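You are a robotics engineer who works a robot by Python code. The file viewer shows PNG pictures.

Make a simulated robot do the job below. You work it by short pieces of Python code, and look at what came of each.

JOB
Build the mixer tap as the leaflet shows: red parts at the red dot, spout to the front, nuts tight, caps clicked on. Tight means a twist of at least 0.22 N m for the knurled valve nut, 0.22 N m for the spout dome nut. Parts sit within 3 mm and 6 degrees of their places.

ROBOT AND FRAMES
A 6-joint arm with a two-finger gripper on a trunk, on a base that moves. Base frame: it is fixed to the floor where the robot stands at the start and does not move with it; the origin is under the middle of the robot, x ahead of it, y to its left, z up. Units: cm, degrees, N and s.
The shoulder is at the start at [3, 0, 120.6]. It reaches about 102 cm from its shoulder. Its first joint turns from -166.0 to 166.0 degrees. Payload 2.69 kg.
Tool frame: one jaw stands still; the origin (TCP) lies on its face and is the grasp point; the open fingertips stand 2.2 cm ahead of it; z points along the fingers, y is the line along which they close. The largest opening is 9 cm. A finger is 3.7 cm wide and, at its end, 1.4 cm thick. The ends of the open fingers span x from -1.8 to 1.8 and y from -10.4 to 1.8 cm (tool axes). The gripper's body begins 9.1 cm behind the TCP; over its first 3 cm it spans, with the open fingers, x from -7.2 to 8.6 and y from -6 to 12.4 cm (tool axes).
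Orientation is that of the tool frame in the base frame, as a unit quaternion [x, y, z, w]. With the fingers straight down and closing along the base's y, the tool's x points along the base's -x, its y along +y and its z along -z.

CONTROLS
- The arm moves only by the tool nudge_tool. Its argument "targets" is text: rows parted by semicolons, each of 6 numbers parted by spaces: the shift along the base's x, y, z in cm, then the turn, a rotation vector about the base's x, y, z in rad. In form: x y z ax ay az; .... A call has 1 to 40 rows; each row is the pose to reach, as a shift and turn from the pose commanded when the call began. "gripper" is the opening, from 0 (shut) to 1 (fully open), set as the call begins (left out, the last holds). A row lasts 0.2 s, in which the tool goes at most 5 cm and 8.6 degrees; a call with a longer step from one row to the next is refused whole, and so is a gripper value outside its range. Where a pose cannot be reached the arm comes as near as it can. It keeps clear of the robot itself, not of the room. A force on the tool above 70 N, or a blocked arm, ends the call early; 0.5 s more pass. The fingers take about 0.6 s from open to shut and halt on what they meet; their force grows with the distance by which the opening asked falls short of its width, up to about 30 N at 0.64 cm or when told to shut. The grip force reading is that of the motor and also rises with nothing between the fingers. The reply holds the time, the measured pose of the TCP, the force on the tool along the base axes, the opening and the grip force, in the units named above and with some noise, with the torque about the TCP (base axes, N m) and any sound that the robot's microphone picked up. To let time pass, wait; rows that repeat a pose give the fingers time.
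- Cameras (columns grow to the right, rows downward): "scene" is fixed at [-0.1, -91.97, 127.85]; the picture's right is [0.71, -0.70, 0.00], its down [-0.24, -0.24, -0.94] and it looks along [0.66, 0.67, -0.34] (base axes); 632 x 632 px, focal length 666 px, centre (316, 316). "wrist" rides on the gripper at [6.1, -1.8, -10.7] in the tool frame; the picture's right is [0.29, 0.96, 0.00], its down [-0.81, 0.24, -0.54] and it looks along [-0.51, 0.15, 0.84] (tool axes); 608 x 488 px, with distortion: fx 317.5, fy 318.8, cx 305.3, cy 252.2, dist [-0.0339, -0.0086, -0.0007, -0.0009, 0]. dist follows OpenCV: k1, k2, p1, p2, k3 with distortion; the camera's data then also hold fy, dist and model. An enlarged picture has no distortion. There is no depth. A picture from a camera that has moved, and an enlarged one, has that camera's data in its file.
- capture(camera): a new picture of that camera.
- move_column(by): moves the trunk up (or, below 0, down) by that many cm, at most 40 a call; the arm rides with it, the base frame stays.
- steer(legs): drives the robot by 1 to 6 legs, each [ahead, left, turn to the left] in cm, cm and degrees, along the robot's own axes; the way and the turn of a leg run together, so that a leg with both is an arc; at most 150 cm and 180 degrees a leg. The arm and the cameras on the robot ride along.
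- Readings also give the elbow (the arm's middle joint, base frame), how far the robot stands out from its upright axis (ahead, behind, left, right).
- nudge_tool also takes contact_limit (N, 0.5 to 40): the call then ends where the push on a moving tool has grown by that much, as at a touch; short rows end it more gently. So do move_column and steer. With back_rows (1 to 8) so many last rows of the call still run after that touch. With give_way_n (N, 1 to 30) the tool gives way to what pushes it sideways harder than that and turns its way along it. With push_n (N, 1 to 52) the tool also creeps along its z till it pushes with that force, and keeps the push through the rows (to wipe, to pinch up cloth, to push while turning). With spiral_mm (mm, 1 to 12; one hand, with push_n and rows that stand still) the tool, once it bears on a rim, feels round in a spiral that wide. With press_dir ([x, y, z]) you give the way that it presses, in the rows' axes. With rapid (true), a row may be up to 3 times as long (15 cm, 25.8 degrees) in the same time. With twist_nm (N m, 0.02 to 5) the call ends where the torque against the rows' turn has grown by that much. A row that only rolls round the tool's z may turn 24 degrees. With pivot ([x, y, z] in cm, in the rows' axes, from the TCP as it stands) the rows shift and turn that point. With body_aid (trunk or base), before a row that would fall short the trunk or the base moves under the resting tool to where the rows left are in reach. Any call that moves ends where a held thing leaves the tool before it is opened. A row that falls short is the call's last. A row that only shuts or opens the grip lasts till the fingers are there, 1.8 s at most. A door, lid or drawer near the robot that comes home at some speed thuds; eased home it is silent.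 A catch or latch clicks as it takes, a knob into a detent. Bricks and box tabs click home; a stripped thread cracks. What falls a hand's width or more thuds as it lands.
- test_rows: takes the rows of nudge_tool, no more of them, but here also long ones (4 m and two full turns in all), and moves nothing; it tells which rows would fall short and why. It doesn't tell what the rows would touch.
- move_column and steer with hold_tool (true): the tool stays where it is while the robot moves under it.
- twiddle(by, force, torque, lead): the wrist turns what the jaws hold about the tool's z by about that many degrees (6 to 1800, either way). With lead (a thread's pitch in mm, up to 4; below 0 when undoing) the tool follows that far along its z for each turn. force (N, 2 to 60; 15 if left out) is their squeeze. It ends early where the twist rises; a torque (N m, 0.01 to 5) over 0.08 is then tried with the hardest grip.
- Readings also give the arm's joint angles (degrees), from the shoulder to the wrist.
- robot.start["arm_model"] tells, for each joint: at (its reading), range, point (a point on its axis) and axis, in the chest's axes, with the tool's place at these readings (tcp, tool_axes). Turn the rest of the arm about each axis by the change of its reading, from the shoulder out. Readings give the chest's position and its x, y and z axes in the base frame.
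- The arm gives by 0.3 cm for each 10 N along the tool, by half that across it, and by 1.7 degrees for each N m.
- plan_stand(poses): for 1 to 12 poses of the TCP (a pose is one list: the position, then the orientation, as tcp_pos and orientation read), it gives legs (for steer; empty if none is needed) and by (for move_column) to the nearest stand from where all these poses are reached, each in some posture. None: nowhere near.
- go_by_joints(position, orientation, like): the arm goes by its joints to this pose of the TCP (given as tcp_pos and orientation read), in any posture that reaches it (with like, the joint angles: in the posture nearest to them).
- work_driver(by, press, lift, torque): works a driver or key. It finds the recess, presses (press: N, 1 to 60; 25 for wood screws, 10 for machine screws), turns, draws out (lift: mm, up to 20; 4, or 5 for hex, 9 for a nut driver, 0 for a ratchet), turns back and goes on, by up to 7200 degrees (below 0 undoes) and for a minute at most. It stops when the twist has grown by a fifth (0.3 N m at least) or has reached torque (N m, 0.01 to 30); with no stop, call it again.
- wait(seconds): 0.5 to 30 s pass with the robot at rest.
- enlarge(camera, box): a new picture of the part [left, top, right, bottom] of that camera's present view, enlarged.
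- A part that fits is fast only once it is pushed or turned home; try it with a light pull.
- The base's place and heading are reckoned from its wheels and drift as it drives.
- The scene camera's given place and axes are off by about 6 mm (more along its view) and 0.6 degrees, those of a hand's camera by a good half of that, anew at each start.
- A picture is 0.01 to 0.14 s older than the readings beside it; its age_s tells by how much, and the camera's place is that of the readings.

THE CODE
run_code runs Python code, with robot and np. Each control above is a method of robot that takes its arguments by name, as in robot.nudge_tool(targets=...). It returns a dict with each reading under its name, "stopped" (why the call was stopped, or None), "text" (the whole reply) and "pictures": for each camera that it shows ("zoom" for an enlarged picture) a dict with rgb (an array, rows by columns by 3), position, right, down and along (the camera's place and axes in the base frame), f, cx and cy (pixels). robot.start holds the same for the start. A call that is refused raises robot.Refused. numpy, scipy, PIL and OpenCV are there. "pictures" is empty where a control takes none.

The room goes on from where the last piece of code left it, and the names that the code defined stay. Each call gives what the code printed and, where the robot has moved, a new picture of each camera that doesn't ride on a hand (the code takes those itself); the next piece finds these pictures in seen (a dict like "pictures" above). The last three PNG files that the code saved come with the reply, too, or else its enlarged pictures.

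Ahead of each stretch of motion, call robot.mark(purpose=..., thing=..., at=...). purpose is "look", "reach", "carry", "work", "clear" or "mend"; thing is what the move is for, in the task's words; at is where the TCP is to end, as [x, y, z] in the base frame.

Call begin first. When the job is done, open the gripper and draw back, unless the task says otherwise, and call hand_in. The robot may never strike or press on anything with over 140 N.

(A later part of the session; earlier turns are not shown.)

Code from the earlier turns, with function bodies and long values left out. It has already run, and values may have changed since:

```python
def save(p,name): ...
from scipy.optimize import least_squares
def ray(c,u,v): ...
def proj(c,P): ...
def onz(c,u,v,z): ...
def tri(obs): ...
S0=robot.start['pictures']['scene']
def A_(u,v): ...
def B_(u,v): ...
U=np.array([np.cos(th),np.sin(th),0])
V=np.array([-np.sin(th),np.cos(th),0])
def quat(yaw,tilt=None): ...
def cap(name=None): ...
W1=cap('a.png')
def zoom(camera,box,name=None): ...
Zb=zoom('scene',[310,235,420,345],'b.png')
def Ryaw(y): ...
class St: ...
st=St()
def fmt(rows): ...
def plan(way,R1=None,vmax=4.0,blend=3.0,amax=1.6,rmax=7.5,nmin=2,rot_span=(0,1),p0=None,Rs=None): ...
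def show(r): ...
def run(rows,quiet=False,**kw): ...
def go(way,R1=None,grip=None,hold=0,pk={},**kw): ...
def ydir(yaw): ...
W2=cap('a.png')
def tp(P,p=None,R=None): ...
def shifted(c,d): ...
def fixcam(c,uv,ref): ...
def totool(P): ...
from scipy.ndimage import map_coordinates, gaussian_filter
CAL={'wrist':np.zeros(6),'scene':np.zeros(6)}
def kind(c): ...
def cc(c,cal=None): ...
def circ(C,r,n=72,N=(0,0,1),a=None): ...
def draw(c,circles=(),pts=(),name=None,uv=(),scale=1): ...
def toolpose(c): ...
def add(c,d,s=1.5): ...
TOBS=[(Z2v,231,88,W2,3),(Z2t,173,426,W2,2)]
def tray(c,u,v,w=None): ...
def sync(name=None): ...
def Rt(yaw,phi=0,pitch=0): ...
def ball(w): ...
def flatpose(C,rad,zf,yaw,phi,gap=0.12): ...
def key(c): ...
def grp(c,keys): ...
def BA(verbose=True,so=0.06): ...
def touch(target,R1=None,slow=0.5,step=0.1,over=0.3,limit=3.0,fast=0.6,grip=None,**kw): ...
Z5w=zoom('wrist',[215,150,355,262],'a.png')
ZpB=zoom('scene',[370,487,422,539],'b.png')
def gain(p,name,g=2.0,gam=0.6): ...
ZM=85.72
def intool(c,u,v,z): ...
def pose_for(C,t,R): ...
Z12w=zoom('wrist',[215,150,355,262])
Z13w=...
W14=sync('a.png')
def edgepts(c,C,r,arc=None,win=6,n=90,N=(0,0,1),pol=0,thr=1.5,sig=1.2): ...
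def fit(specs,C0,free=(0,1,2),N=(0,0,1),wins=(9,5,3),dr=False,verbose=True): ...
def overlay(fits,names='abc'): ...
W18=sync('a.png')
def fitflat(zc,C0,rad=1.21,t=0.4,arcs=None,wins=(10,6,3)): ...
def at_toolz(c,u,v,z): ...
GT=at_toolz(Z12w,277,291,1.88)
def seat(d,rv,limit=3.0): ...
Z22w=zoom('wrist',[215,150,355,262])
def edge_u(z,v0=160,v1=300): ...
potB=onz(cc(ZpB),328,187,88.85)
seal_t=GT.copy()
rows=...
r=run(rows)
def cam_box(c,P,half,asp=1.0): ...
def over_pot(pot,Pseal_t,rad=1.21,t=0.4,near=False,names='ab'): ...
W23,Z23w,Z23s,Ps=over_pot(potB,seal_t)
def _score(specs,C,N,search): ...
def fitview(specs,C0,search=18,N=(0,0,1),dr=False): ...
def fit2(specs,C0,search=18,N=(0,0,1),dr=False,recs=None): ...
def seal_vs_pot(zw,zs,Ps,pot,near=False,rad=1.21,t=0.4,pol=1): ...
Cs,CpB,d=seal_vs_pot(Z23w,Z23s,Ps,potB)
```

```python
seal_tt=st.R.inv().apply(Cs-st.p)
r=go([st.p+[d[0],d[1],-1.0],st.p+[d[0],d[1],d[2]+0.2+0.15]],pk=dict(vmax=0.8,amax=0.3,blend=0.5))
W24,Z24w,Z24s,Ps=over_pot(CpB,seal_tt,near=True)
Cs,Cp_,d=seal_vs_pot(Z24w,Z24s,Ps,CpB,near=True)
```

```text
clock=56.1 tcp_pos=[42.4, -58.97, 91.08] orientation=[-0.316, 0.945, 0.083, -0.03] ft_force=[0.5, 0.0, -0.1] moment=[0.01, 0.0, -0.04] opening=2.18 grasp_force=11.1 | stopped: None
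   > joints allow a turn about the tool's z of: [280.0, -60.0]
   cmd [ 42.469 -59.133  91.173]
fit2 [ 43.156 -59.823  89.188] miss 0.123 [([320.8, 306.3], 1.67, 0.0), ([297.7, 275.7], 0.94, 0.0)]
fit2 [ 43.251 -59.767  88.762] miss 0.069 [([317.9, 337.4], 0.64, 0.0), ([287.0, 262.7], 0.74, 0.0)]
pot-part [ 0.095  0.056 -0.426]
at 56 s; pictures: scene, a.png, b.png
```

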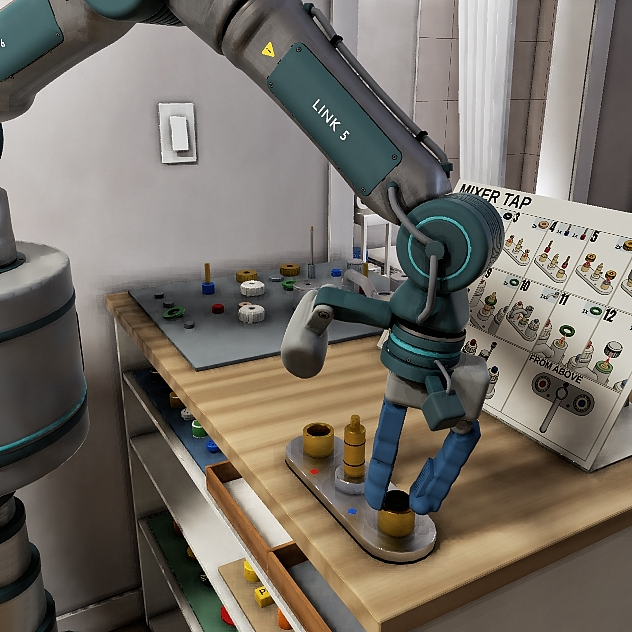

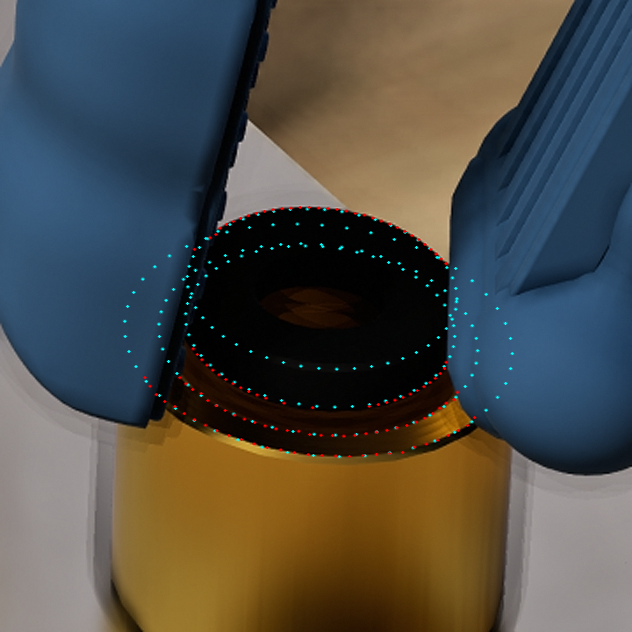

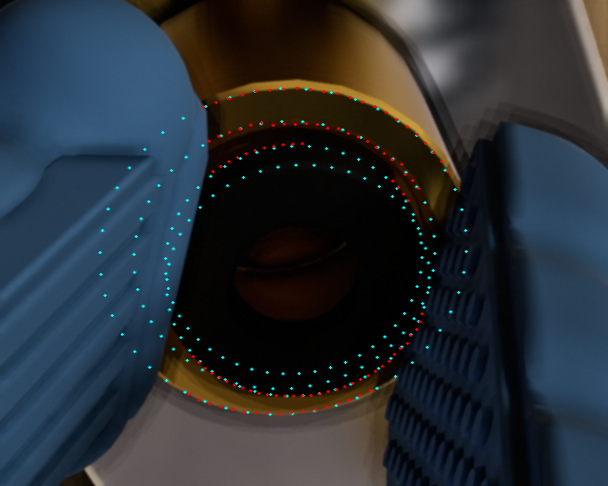

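```python
r=run([[d[0],d[1],-0.06,0,0,0],[d[0],d[1],-0.13,0,0,0]])
W25,Z25w,Z25s,Ps=over_pot(Cp_,seal_tt,near=True)
Cs,Cp_,d=seal_vs_pot(Z25w,Z25s,Ps,Cp_,near=True)
if np.linalg.norm(d[:2])<0.085:
    robot.mark(purpose='clear',thing='second black seal',at=[float(x) for x in st.p])
    r=run([[0,0,0,0,0,0]]*2,gripper=2.7/9)
    sync(); gain(zoom('wrist',[215,130,365,250]),'c.png',1.5)
```

```text
clock=56.7 tcp_pos=[42.49, -59.01, 91.18] orientation=[-0.316, 0.945, 0.083, -0.03] ft_force=[-1.7, 0.0, 3.1] moment=[0.03, -0.01, 0.01] opening=2.18 grasp_force=11.0 | stopped: None
   > joints allow a turn about the tool's z of: [280.0, -60.0]
   cmd [ 42.572 -59.071  91.113]
fit2 [ 43.051 -59.888  89.24 ] miss 0.111 [([322.0, 302.8], 1.76, 0.0), ([298.9, 275.2], 1.49, 0.0)]
fit2 [ 43.021 -59.949  88.978] miss 0.098 [([323.2, 331.1], 0.54, 0.0), ([293.9, 255.3], 0.94, 0.0)]
pot-part [-0.03  -0.06  -0.262]
clock=57.5 tcp_pos=[42.49, -59.03, 91.18] orientation=[-0.316, 0.944, 0.087, -0.028] ft_force=[-0.6, 1.8, 3.9] moment=[0.05, 0.08, -0.01] opening=2.73 grasp_force=0.1 | stopped: None
   > mean force: [-1.06, 1.01, 4.17]
   > joints allow a turn about the tool's z of: [280.0, -60.0]
   cmd [ 42.438 -59.113  91.11 ]
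at 58 s; pictures: scene, a.png, b.png, c.png
```

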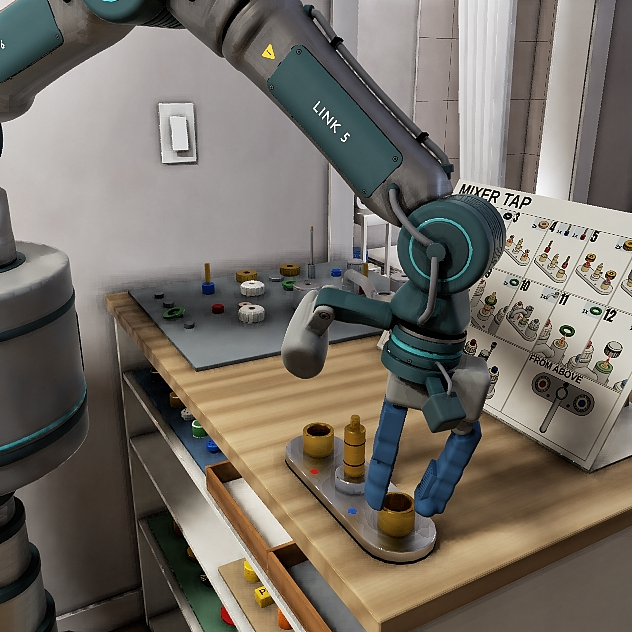

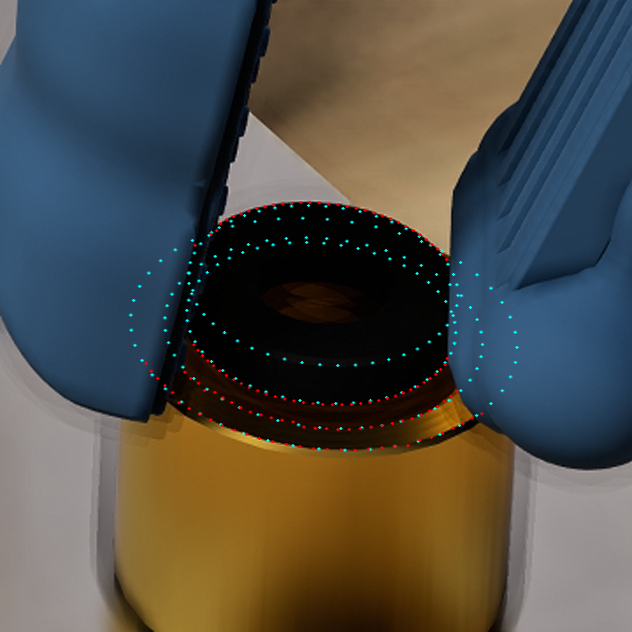

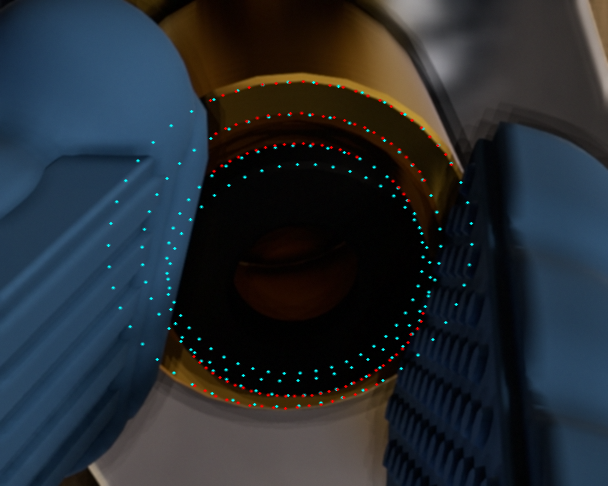

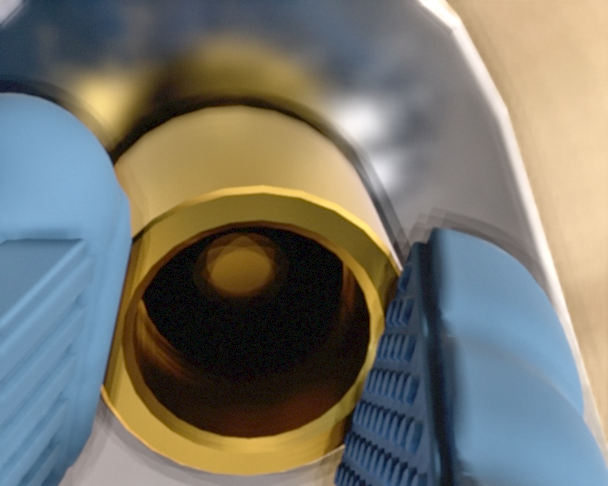

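```python
Z26w=zoom('wrist',[235,165,325,255]); gain(Z26w,'a.png',3.5,0.55)
Z26s=zoom('scene',[374,484,420,530]); gain(Z26s,'b.png',3.5,0.55)
Z26r=zoom('scene',[296,410,342,456]); gain(Z26r,'c.png',3.5,0.55)
```

```text
at 58 s; pictures: a.png, b.png, c.png
```

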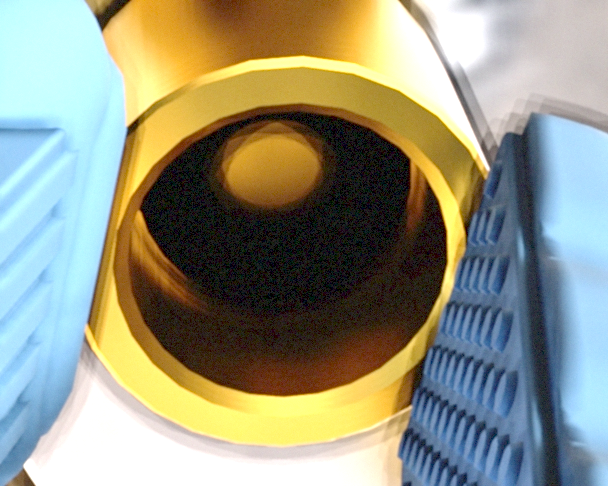

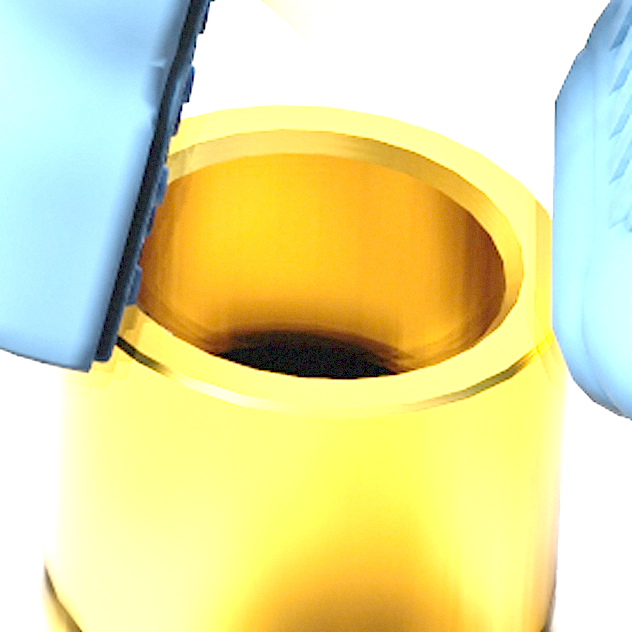

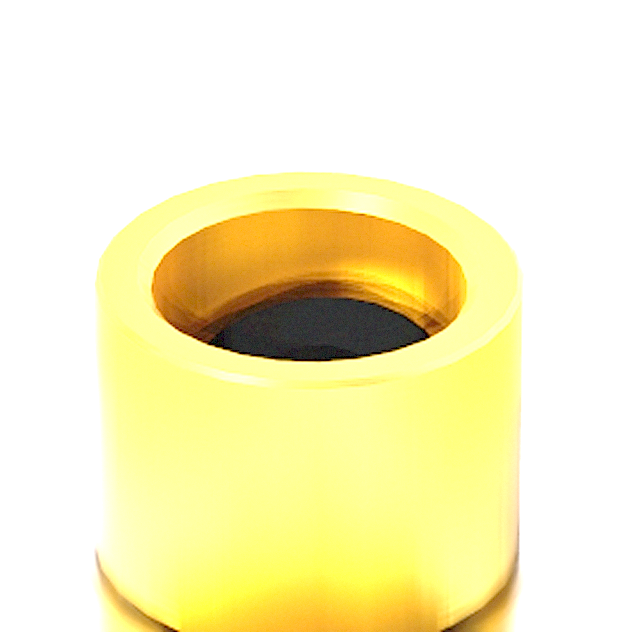

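```python
add(Z23s,{'pB':(314.5,408.7)},1.5); add(Z23w,{'pB':(298.9,234.3)},1.5); add(Z24w,{'pB':(287.0,262.7)},2); add(Z25w,{'pB':(293.9,255.3)},2)
TOBS.append((Z23s,196,299,W23,2))
PT=BA(verbose=False,so=0.09); print(CAL,PT['pR'],PT['pB'],PT['d1'])
GT=at_toolz(Z12w,277,291,1.88); print(GT)
D1=np.array([PT['d1'][0],PT['d1'][1],ZM+0.2])
R=Rt(45,10); p=pose_for(D1+[0,0,0.85],GT+[0,-0.11,0],R)
robot.mark(purpose='reach',thing='first tan disc',at=[float(p[0]),float(p[1]),88.0])
r=go([st.p+[0.8,-0.3,4],[55,-56,98],p+[0,0,7],p],R,grip=2.52,pk=dict(vmax=4.3,amax=1.0,blend=[3,7,5]))
W27=sync(); print(st.p,p)
Z27w=zoom('wrist',[215,150,355,262]); Z27s=zoom('scene',cam_box(S0,D1,22),'b.png')
Cd,uv,rec,med=fitview([(Z27w,0.25,1.21,[(30,140)]),(Z27w,-0.2,1.21,[(230,350)])],D1,dr=True); print(Cd,uv,rec[4],med); overlay([rec]); gain(Z27w,'c.png',1.3)
```

```text
{'wrist': array([-0.011, -0.086, -0.026, -0.001, -0.005,  0.005]), 'scene': array([ 0.201,  0.791, -0.169,  0.002,  0.002, -0.003])} [ 47.53  -44.836  88.832] [ 43.164 -59.797  88.803] [74.41   1.697 86.234]
[-0.08  -1.261  1.88 ]
clock=63.3 tcp_pos=[73.46, 2.84, 88.62] orientation=[-0.381, 0.921, 0.077, -0.036] ft_force=[-1.1, 0.4, 0.1] moment=[-0.01, -0.04, 0.01] opening=2.52 grasp_force=0.1 | stopped: None
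   > joints allow a turn about the tool's z of: [230.0, -110.0]
   cmd [73.629  2.364 88.86 ]
[73.699  2.472 88.549] [73.629  2.364 88.86 ]
[74.472  1.685 85.923] [257.127 256.244] 0.016830023351336227 0.2580676029307815
at 63 s; pictures: scene, b.png, a.png, c.png
```

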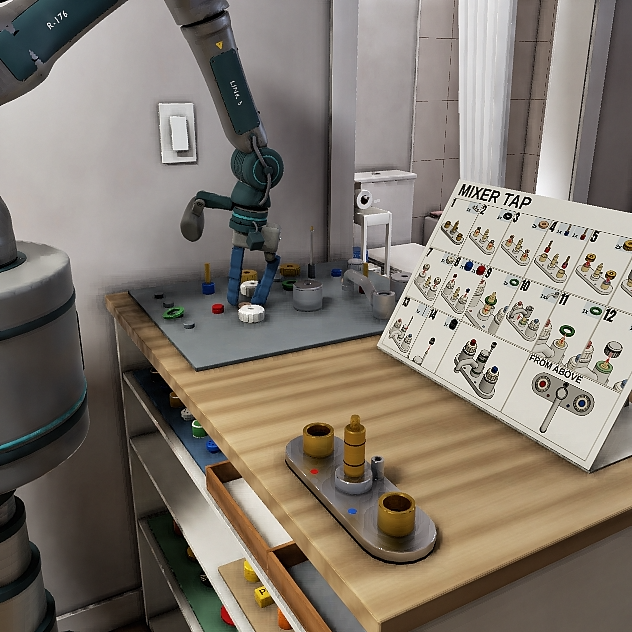

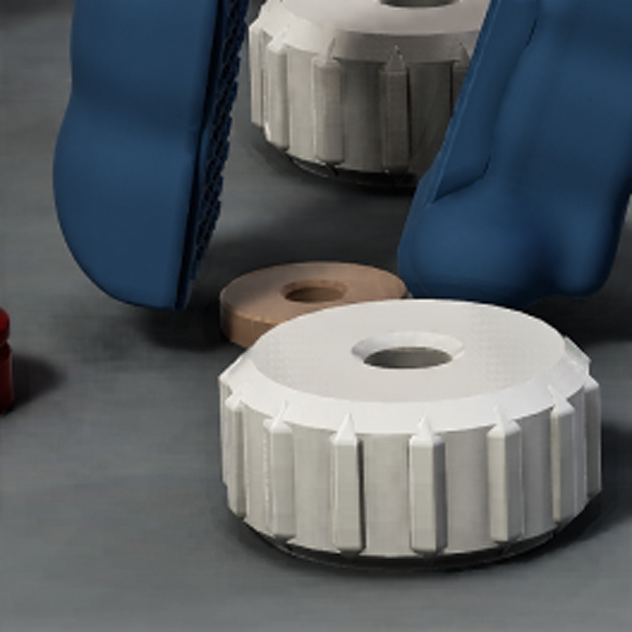

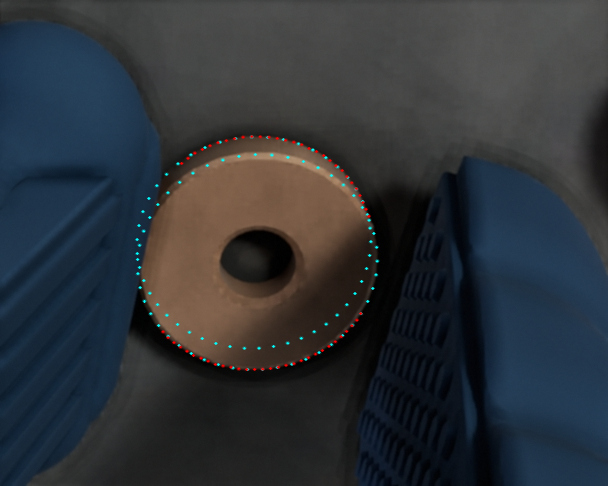

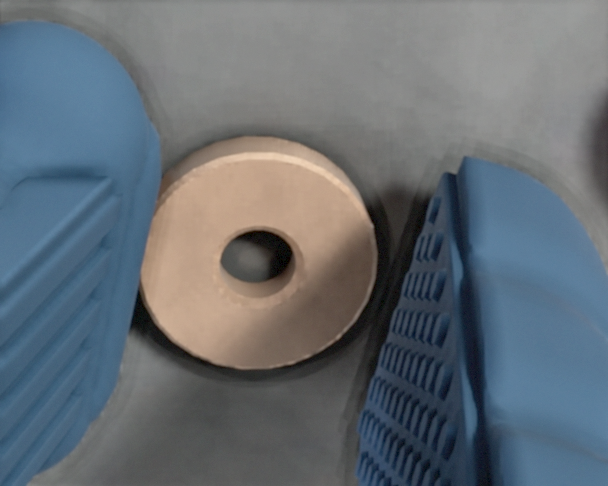

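```python
p=pose_for(Cd,GT+[0,-0.10,0],R); d=p-st.p; rv=(R*st.R.inv()).as_rotvec(); print(d,np.degrees(rv))
r=seat(d,rv)
W28=sync(); Z28w=zoom('wrist',[215,150,355,262]); gain(Z28w,'a.png',1.3); print(st.p)
Cd2,uv,rec,med=fitview([(Z28w,0.25,1.22,[(30,140)]),(Z28w,-0.2,1.22,[(230,350)])],Cd); print(uv,at_toolz(Z28w,*uv,1.88)-GT)
```

```text
[-0.001 -0.127 -0.538] [ 0.493 -0.071  0.051]
clock=65.5 tcp_pos=[73.71, 2.46, 87.96] orientation=[-0.38, 0.921, 0.079, -0.031] ft_force=[1.3, 1.0, 1.3] moment=[-0.02, -0.03, 0.02] opening=2.52 grasp_force=0.1 | stopped: stopped in row 8: the force on the tool changed by as much as was asked; the commanded pose now lies on the row's line, as far along as the tool got
   > joints allow a turn about the tool's z of: [230.0, -110.0]
   > stopped in row 8: the force on the tool changed by as much as was asked; the commanded pose now lies on the row's line, as far along as the tool got
   cmd [73.71  2.46 87.96]
[73.606  2.24  88.088]
[271.    296.277] [-0.075 -0.044  0.   ]
at 65 s; pictures: scene, a.png
```

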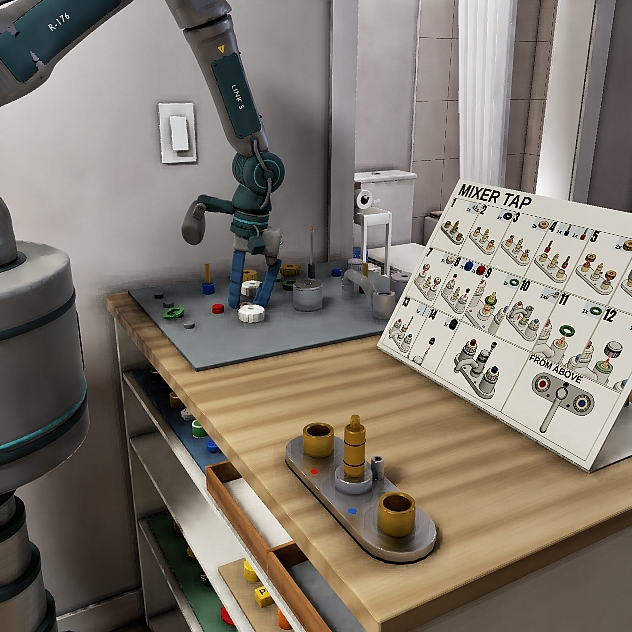

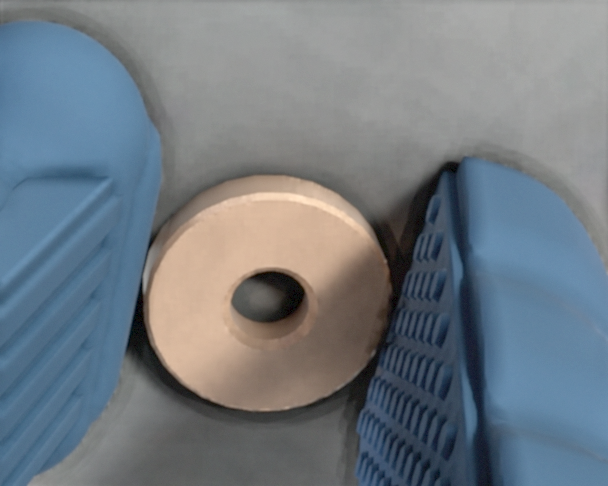

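```python
def pinch_flat(ask=2.05,pre=0.25):
    r=run([[0,0,-pre*0.6,0,0,0],[0,0,-pre,0,0,0]])
    r=run([[0,0,0,0,0,0]]*3,gripper=ask/9)
    z=zoom('wrist',[215,150,355,262]); e=edge_u(z); print('jaw edge',e); return r,z,e
r,Z29w,e=pinch_flat(); gain(Z29w,'c.png',1.3)
potR=PT['pR'].copy(); potB=PT['pB'].copy()
if r['grasp_force']>8 and e<183:
    R=Rt(45,10); p=pose_for(potR+[0,0,2.6],GT,R)
    robot.mark(purpose='carry',thing='first tan disc',at=[float(p[0]),float(p[1]),91.1])
    rows=plan([st.p+[0,0,4.8],p],R,vmax=2.3,amax=0.3,blend=[2.5]); print(len(rows))
    r=run(rows)
    W30,Z30w,Z30s,Ps=over_pot(potR,GT)
    Cs,Cp_,d=seal_vs_pot(Z30w,Z30s,Ps,potR,rad=1.22,t=0.45,pol=0)
```

```text
clock=66.2 tcp_pos=[73.74, 2.42, 87.94] orientation=[-0.381, 0.921, 0.08, -0.032] ft_force=[0.0, 0.2, 5.0] moment=[-0.1, -0.11, 0.05] opening=2.42 grasp_force=0.1 | stopped: None
   > joints allow a turn about the tool's z of: [230.0, -110.0]
   cmd [73.606  2.24  87.838]
clock=67.1 tcp_pos=[73.75, 2.41, 87.92] orientation=[-0.381, 0.92, 0.081, -0.034] ft_force=[0.5, -0.2, 5.4] moment=[-0.1, 0.01, 0.07] opening=2.23 grasp_force=7.9 | stopped: None
   > mean force: [1.45, -0.69, 5.58]
   > joints allow a turn about the tool's z of: [230.0, -110.0]
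   cmd [73.606  2.24  87.838]
jaw edge 181.96382502462077
at 67 s; pictures: scene, c.png
```

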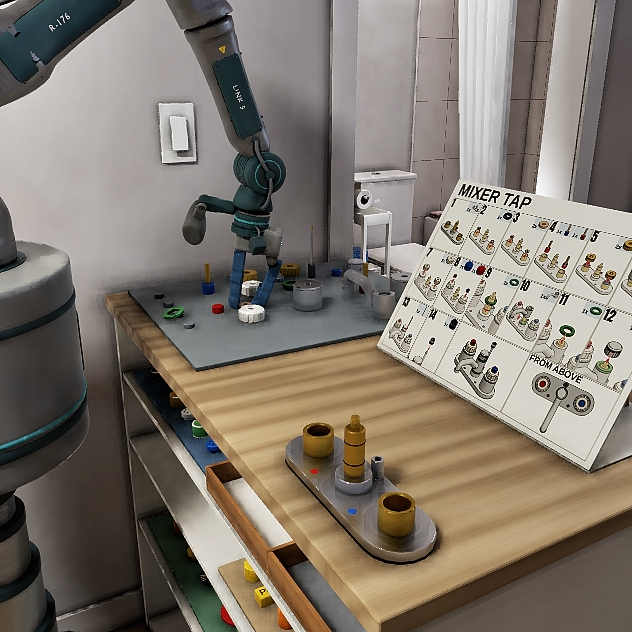

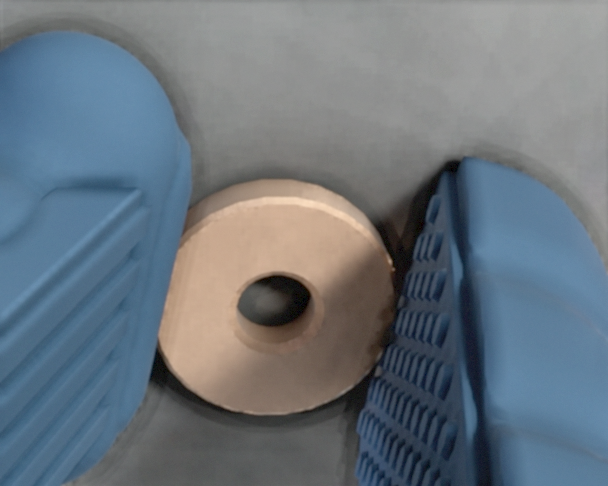

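```python
R=Rt(45,10); p=pose_for(potR+[0,0,2.6],GT,R)
robot.mark(purpose='carry',thing='first tan disc',at=[float(p[0]),float(p[1]),91.1])
rows=plan([st.p+[0,0,4.8],p],R,vmax=2.3,amax=0.3,blend=[2.5]); print(len(rows))
r=run(rows)
W30,Z30w,Z30s,Ps=over_pot(potR,GT)
Cs,Cp_,d=seal_vs_pot(Z30w,Z30s,Ps,potR,rad=1.22,t=0.45,pol=0)
gain(Z30w,'c.png',1.8)
```

```text
33
clock=74.6 tcp_pos=[46.78, -43.94, 93.4] orientation=[-0.381, 0.92, 0.084, -0.033] ft_force=[-0.6, -0.5, 0.1] moment=[0.01, -0.02, -0.04] opening=2.23 grasp_force=8.4 | stopped: None
   > joints allow a turn about the tool's z of: [270.0, -60.0]
   cmd [ 46.825 -44.246  93.502]
fit2 [ 47.59  -44.664  91.383] miss 0.008 [([314.9, 231.0], 0.28, 0.0), ([316.8, 338.2], 0.53, 0.0)]
fit2 [ 47.499 -44.863  88.856] miss 0.001 [([319.1, 392.9], 0.21, 0.0), ([295.1, 229.5], 0.77, 0.0)]
pot-part [-0.091 -0.198 -2.527]
at 75 s; pictures: scene, a.png, b.png, c.png
```

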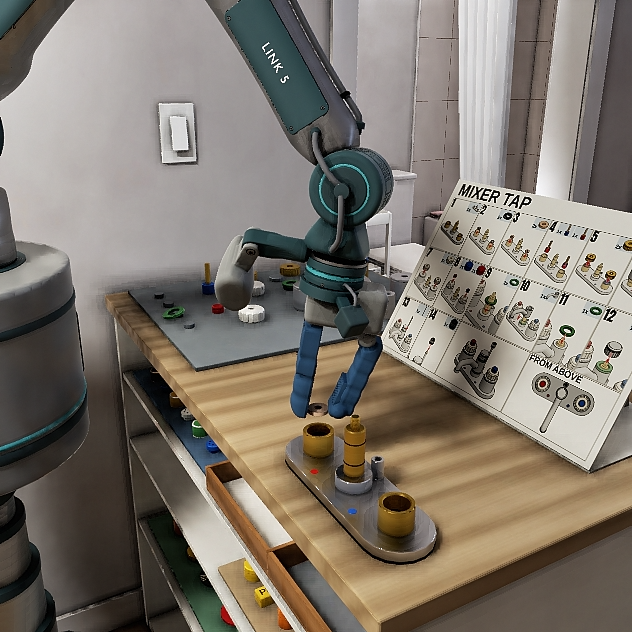

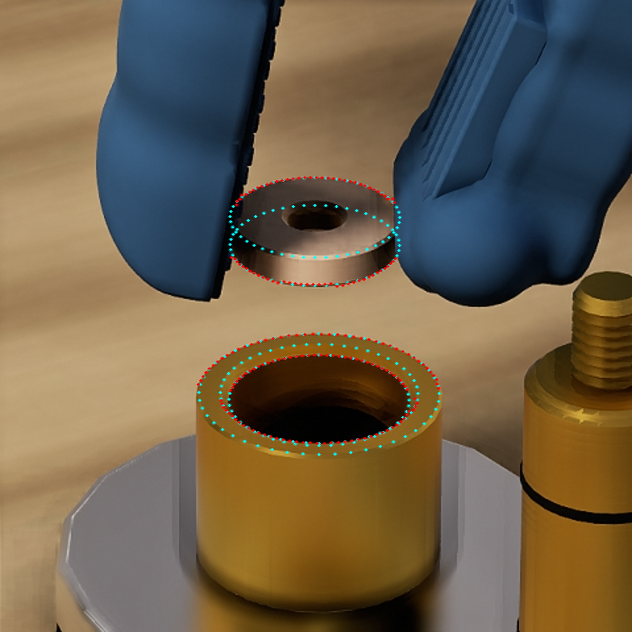

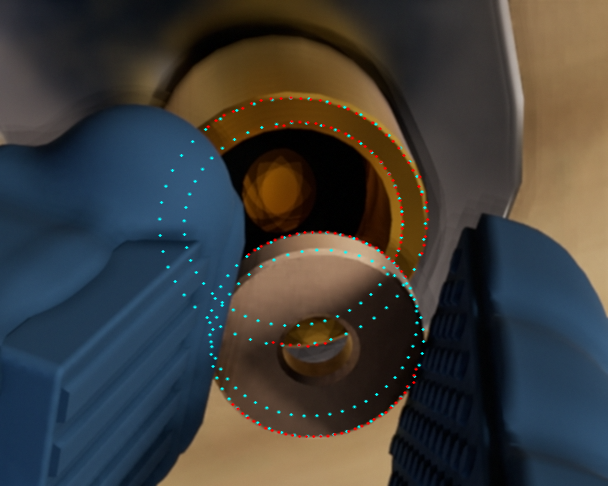

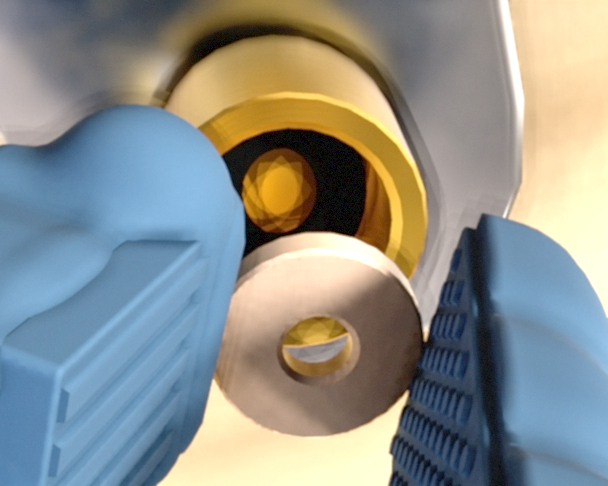

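```python
seal_tt=st.R.inv().apply(Cs-st.p)
r=go([st.p+[d[0],d[1],-1.0],st.p+[d[0],d[1],d[2]+0.225+0.25]],pk=dict(vmax=0.8,amax=0.3,blend=0.5))
W31,Z31w,Z31s,Ps=over_pot(potR,seal_tt,near=True)
Cs,Cp_,d=seal_vs_pot(Z31w,Z31s,Ps,potR,near=True,rad=1.22,t=0.45,pol=0)
```

```text
clock=76.2 tcp_pos=[46.71, -44.01, 91.39] orientation=[-0.381, 0.92, 0.084, -0.033] ft_force=[0.0, -0.6, 0.2] moment=[0.04, -0.01, -0.03] opening=2.23 grasp_force=8.2 | stopped: None
   > joints allow a turn about the tool's z of: [270.0, -60.0]
   cmd [ 46.749 -44.301  91.308]
fit2 [ 47.576 -44.697  89.346] miss 0.002 [([311.5, 296.2], 0.46, 0.0), ([295.7, 276.0], 0.52, 0.0)]
fit2 [ 47.54  -44.762  88.821] miss 0.103 [([317.6, 343.6], 0.29, 0.0), ([294.5, 245.3], 1.47, 0.0)]
pot-part [-0.035 -0.066 -0.525]
at 76 s; pictures: scene, a.png, b.png
```

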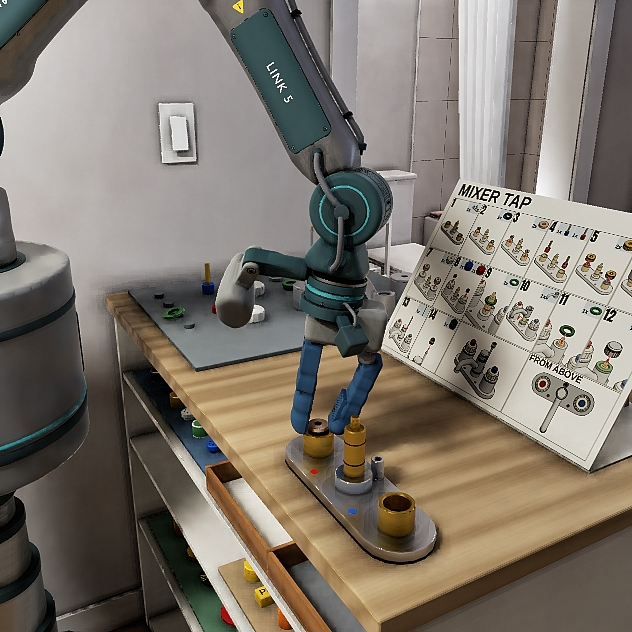

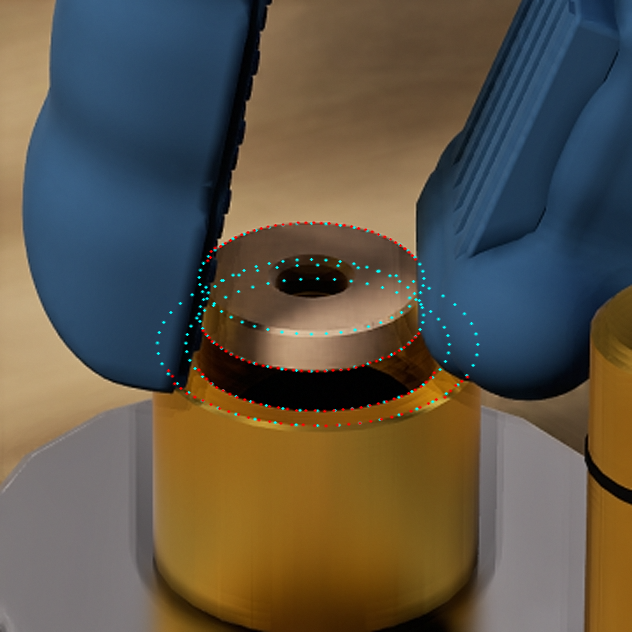

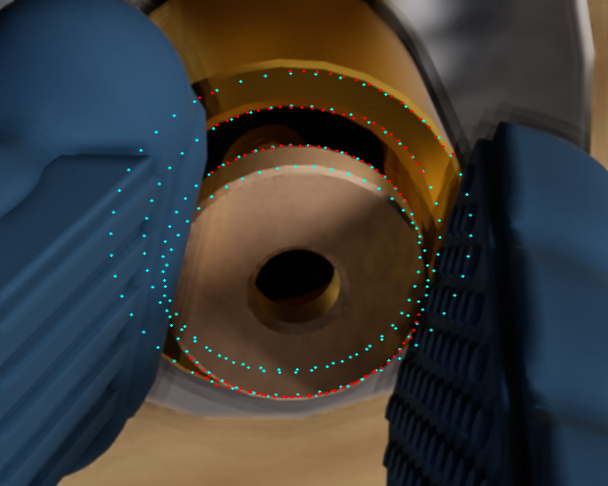

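```python
def seal_vs_pot2(zw,zs,Ps,pot,rad=1.22,t=0.45,pol=0):
    recs=[]
    Cs=fit2([(zs,t/2,rad,[(215,325)],pol),(zs,-t/2,rad,[(30,150)],pol),(zw,t/2,rad,[(20,140)],pol),(zw,-t/2,rad,[(230,330)],pol)],Ps,recs=recs)
    sp=[(zs,0,1.745,[(30,150)]),(zs,0,1.435,[(40,140)]),(zw,0,1.745,[(240,330)]),(zw,0,1.435,[(235,345)]),(zw,-0.06,1.80,[(245,325)])]
    Cp=fit2(sp,pot,recs=recs); overlay(recs); d=Cp-Cs; print('pot-part',d); return Cs,Cp,d
Cs,Cp_,d=seal_vs_pot2(Z31w,Z31s,Ps,potR)
r=run([[d[0],d[1],-0.1,0,0,0],[d[0],d[1],-0.2,0,0,0],[d[0],d[1],-0.2,0,0,0]])
W32,Z32w,Z32s,Ps=over_pot(potR,seal_tt,near=True)
Cs,Cp_,d=seal_vs_pot2(Z32w,Z32s,Ps,potR)
```

```text
fit2 [ 47.576 -44.697  89.346] miss 0.002 [([311.5, 296.2], 0.46, 0.0), ([295.7, 276.0], 0.52, 0.0)]
fit2 [ 47.537 -44.816  88.829] miss 0.026 [([317.6, 343.6], 0.29, 0.0), ([288.5, 239.6], 0.84, 0.0)]
pot-part [-0.038 -0.119 -0.518]
clock=76.9 tcp_pos=[46.86, -44.36, 91.07] orientation=[-0.381, 0.92, 0.084, -0.033] ft_force=[0.3, 0.0, 0.5] moment=[0.0, 0.03, -0.01] opening=2.23 grasp_force=8.5 | stopped: None
   > joints allow a turn about the tool's z of: [270.0, -60.0]
   cmd [ 46.751 -44.334  91.271]
fit2 [ 47.56  -44.805  89.105] miss 0.069 [([318.3, 309.5], 0.38, 0.0), ([296.2, 277.6], 1.34, 0.0)]
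fit2 [ 47.545 -44.762  88.818] miss 0.095 [([315.4, 332.1], 0.26, 0.0), ([298.1, 266.1], 0.96, 0.0)]
pot-part [-0.015  0.044 -0.286]
at 77 s; pictures: scene, a.png, b.png
```

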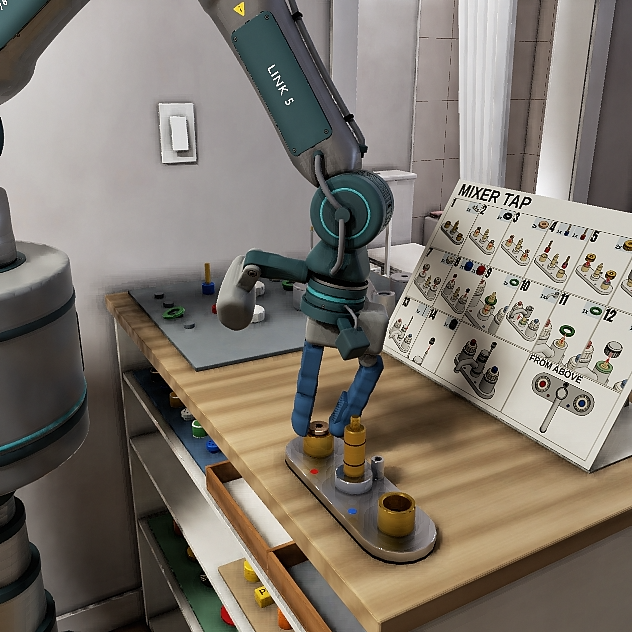

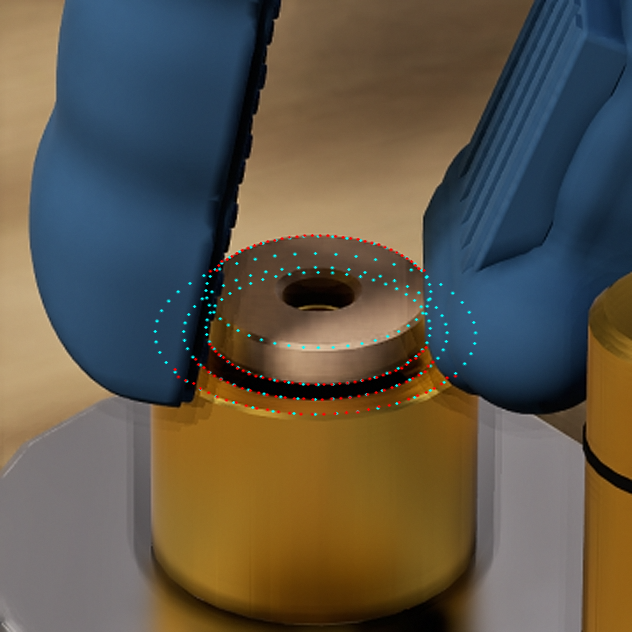

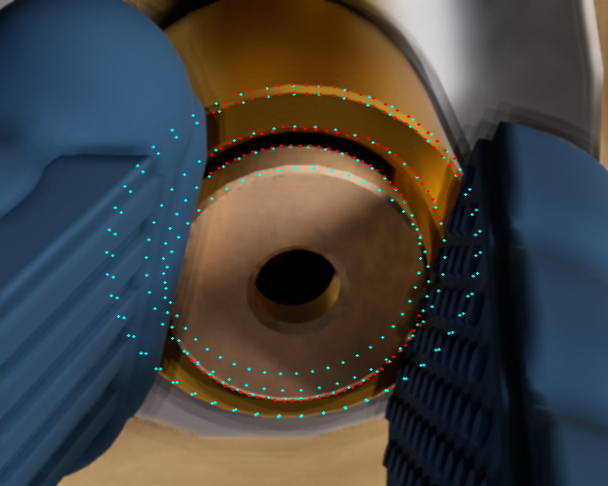

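```python
robot.mark(purpose='clear',thing='first tan disc',at=[float(x) for x in st.p])
r=run([[0,0,0,0,0,0]]*2,gripper=2.7/9)
W33=sync()
Z33w=zoom('wrist',[235,165,325,255]); gain(Z33w,'a.png',1.8)
Z33s=zoom('scene',[296,410,342,456]); gain(Z33s,'b.png',1.8)
```

```text
clock=77.7 tcp_pos=[46.88, -44.39, 91.06] orientation=[-0.38, 0.92, 0.084, -0.034] ft_force=[-0.9, 0.7, 1.4] moment=[-0.01, 0.04, 0.03] opening=2.73 grasp_force=0.0 | stopped: None
   > mean force: [-0.23, 0.24, 0.76]
   > joints allow a turn about the tool's z of: [270.0, -60.0]
   cmd [ 46.756 -44.308  91.228]
at 78 s; pictures: scene, a.png, b.png
```

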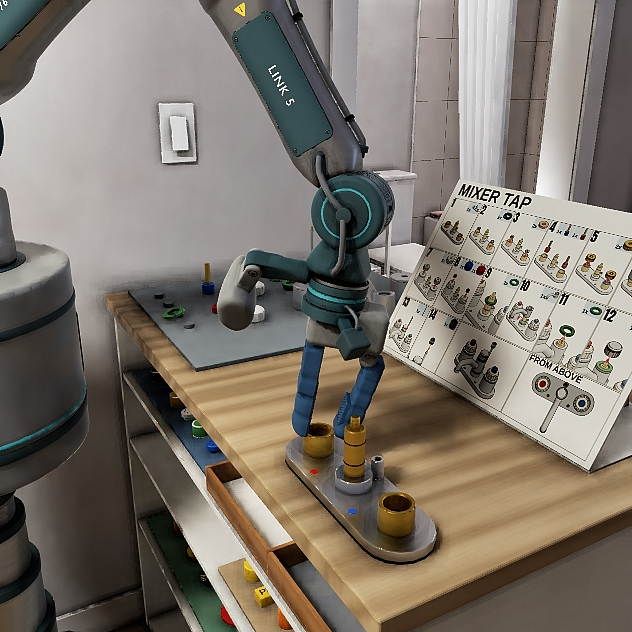

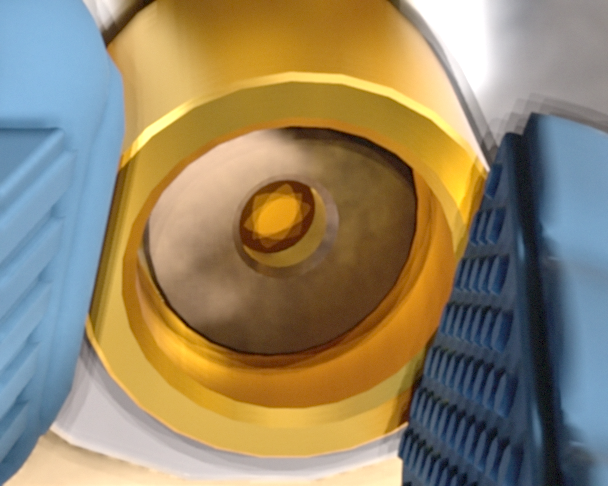

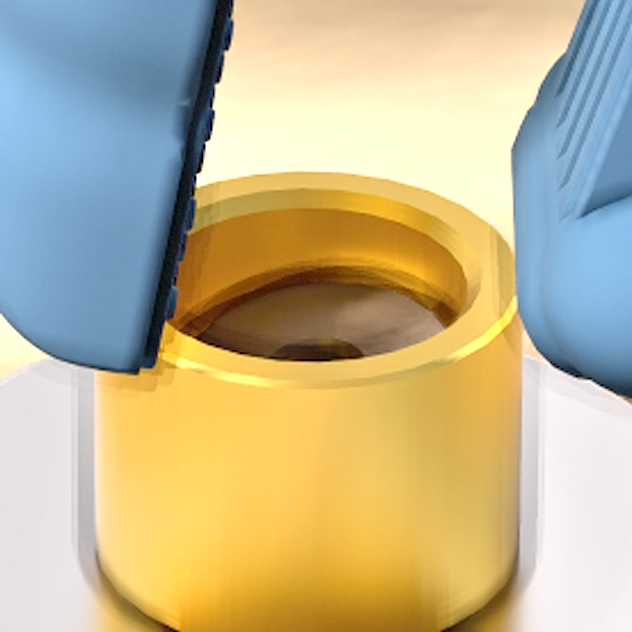

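```python
def fit_disc_pose(obs,C0,rad):
    def res(x):
        N=np.array([x[3],x[4],1.]);N/=np.linalg.norm(N); out=[]
        for c,pts,r in obs:
            for u,v in pts:
                o,d=ray(cc(c),u,v); P=o+d*((x[:3]-o)@N)/(d@N); out.append(np.linalg.norm(P-x[:3])-r)
        return np.array(out)
    s=least_squares(res,np.r_[C0,0,0]); return s.x,s.fun
recs=[]
Cp_=fit2([(Z33s,0,1.745,[(240,350),(30,120)]),(Z33s,0,1.435,[(10,130)]),(Z33w,0,1.745,[(230,330),(70,150)]),(Z33w,0,1.435,[(200,340),(60,170)])],potR,recs=recs)
x,f=fit_disc_pose([(Z33w,[(150,222),(167,298),(215,343),(265,353),(330,338),(390,285),(414,220),(408,172),(360,142)],1.2),(Z33s,[(200,330),(260,290),(330,281),(400,296),(440,323)],1.2)],Cp_-[0,0,0.9],1.2)
print(x[:3]-Cp_,np.degrees(np.arctan(np.hypot(*x[3:]))),x[3:],f)
```

```text
fit2 [ 47.56  -44.76   88.804] miss 0.071 [([309.6, 274.0], 0.27, 0.0), ([298.4, 282.5], 1.38, 0.0)]
[ 0.033  0.035 -0.893] 9.495286037625355 [-0.153  0.068] [-0.011 -0.052 -0.028 -0.029 -0.024 -0.021  0.013  0.037 -0.135 -0.056  0.061  0.019 -0.035  0.001]
at 78 s; pictures: none, as the robot has not moved
```

```python
obs=[(W1,(263,128)),(W2,(159,205)),(W14,(234,280)),(W23,(304,320)),(W18,(315,178))]
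A=np.zeros((3,3));b=np.zeros(3)
for w,uv in obs:
    o,d=tray(S0,*uv,w); M=np.eye(3)-np.outer(d,d);A+=M;b+=M@o
print('side blob in tool',np.linalg.solve(A,b))
k=cc(Zb)
for n,(uv,h) in {'disc2 left edge':((181,258),0.4),'bluecap':((151,201),1.4),'dome':((262,150),2.2),'redcart top':((321,161),6.2),'redcart base':((308,330),0),'hub top':((427,334),4.6),'nozzle':((218,308),5)}.items():
    P=onz(k,*uv,ZM+h); print(n,P,round(np.hypot(P[0]-26.2,P[1]-2.9),1),round(P@U,1),round(P@V,1))
print({n:PT[n] for n in ('rodtip','sh2','n2','bc')})
zz=zoom('scene',[335,255,385,305]); gain(zz,'a.png',1.3)
```

```text
side blob in tool [ -1.311  10.361 -11.018]
disc2 left edge [99.413  0.142 86.12 ] 73.3 96.1 25.5
bluecap [101.623   3.797  87.12 ] 75.4 97.3 29.6
dome [107.922   3.834  87.92 ] 81.7 103.4 31.3
redcart top [97.285 -8.374 91.92 ] 72.0 96.2 16.8
redcart base [97.196 -8.079 85.72 ] 71.8 96.0 17.0
hub top [ 88.739 -20.306  90.32 ] 66.7 91.0 3.0
nozzle [ 85.103 -14.774  90.72 ] 61.5 86.1 7.5
{'rodtip': array([96.86 ,  6.575, 96.986]), 'sh2': array([ 99.864, -16.117,  90.292]), 'n2': array([95.32 , 11.856, 87.637]), 'bc': array([74.416, 13.376, 91.924])}
at 78 s; pictures: a.png
```

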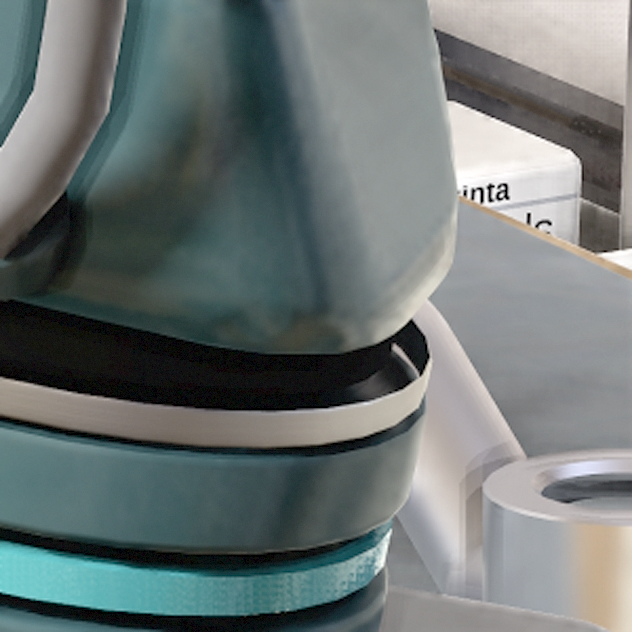

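```python
D2=np.array([100.3,-0.7,ZM+0.2])
R=Rt(52,10); p=pose_for(D2+[0,0,2.0],GT+[0,-0.10,0],R)
rows=plan([st.p+[0,0,4.5],[62,-31,98],[p[0]-1,p[1]-1,98],p],R,vmax=4.3,amax=1.0,blend=[3,8,5],rot_span=(0.1,0.8))
t=robot.test_rows(targets=fmt(rows+[np.r_[rows[-1][:3]-[0,0,2.3],rows[-1][3:]]])); print(len(rows),t['text'])
if 'every row' in t['text']:
    robot.mark(purpose='reach',thing='second tan disc',at=[float(p[0]),float(p[1]),88.0])
    r=run(rows,gripper=2.52/9); print(r['joint angles'])
    W34=sync('c.png'); print(st.p,p)
    Z34w=zoom('wrist',[205,130,345,242]); gain(Z34w,'a.png',1.3); Z34s=zoom('scene',[290,215,400,325],'b.png')
```

```text
23 every row is in reach
clock=83.5 tcp_pos=[99.3, -0.06, 89.93] orientation=[-0.439, 0.894, 0.077, -0.037] ft_force=[0.5, 0.6, -0.5] moment=[0.0, 0.03, 0.01] opening=2.51 grasp_force=0.0 | stopped: None
   > joints allow a turn about the tool's z of: [230.0, -110.0]
   cmd [99.452 -0.139 90.008]
[4.2, 77.6, 0.0, 36.5, 5.7, 73.8, -58.4]
[99.359 -0.291 89.915] [99.452 -0.139 90.008]
at 83 s; pictures: scene, c.png, a.png, b.png
```

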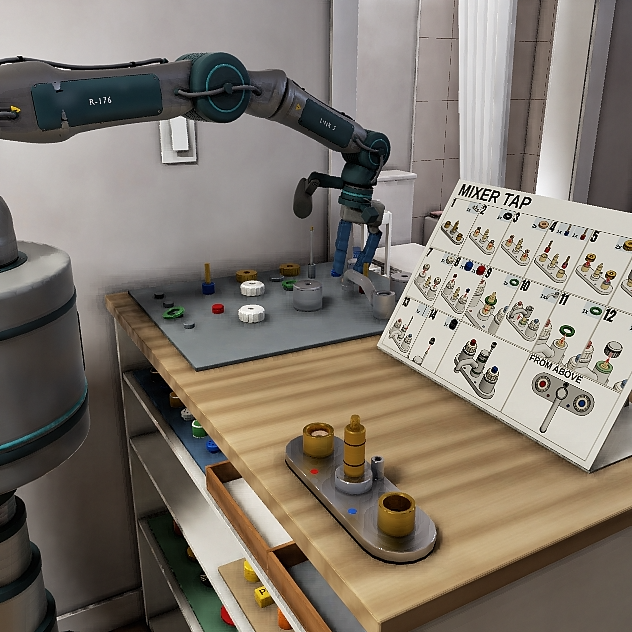

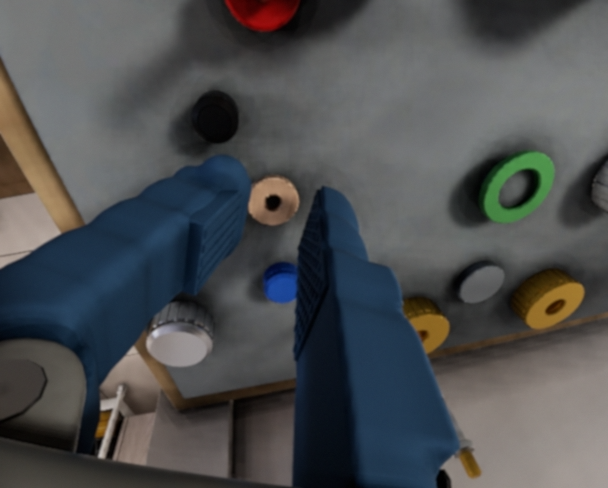

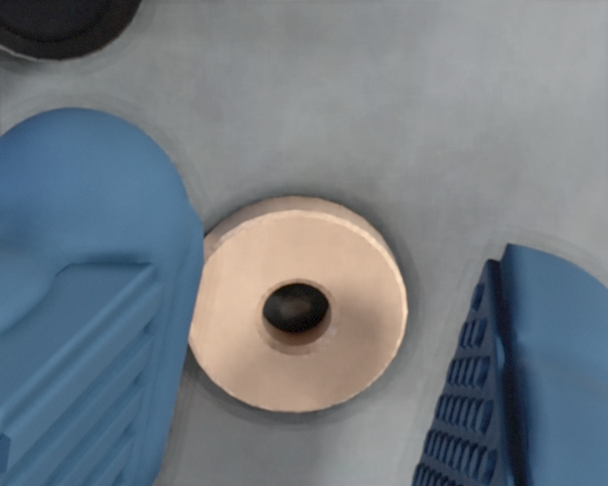

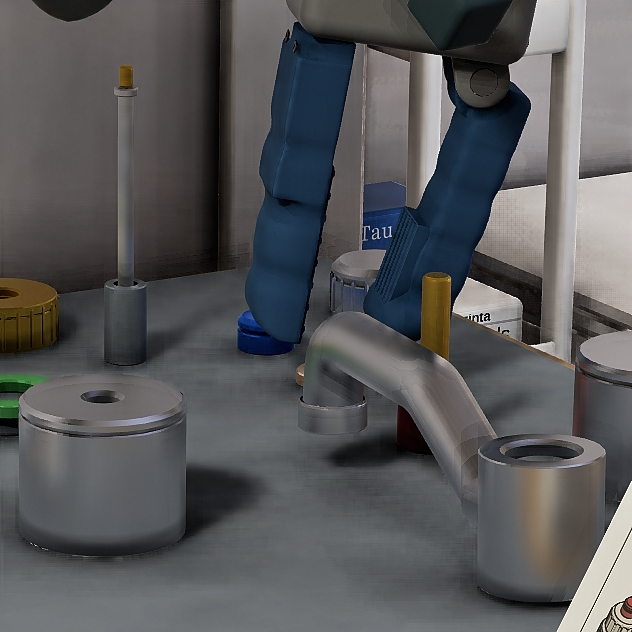

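```python
Z34k=zoom('wrist',[160,70,290,174]); gain(Z34k,'a.png',2.5)
Z34r=zoom('scene',[280,180,350,250],'b.png')
Z34d=zoom('wrist',[130,240,330,400],'c.png')
Cd,uv,rec,med=fitview([(Z34w,0.25,1.22,[(20,140)]),(Z34w,-0.2,1.22,[(230,350)])],onz(cc(Z34w),297,304,ZM+0.2),dr=True); print(Cd,uv,rec[4],med)
for h in (0,1.5,2,2.5):
    K=onz(cc(W34),214,118,ZM+h); print(h,K,(K-Cd)@ydir(52),(K-Cd)@ydir(52+90))
print('rod in tool',st.R.inv().apply(tri([(cc(W34),473,474),(cc(Z34s),126,66)])[0]-st.p))
```

```text
[100.287  -0.711  85.939] [296.149 307.247] 0.007919972323589396 0.2853013533610646
0 [100.973  -5.116  85.72 ] -3.2521012589502543 3.0480102289008206
1.5 [100.712  -5.355  87.22 ] -3.1935193677058744 3.3973001144335013
2 [100.625  -5.434  87.72 ] -3.173992070624411 3.513730076277731
2.5 [100.538  -5.514  88.22 ] -3.1544647735429474 3.6301600381219608
rod in tool [-3.958  7.234 -5.876]
at 83 s; pictures: a.png, b.png, c.png
```

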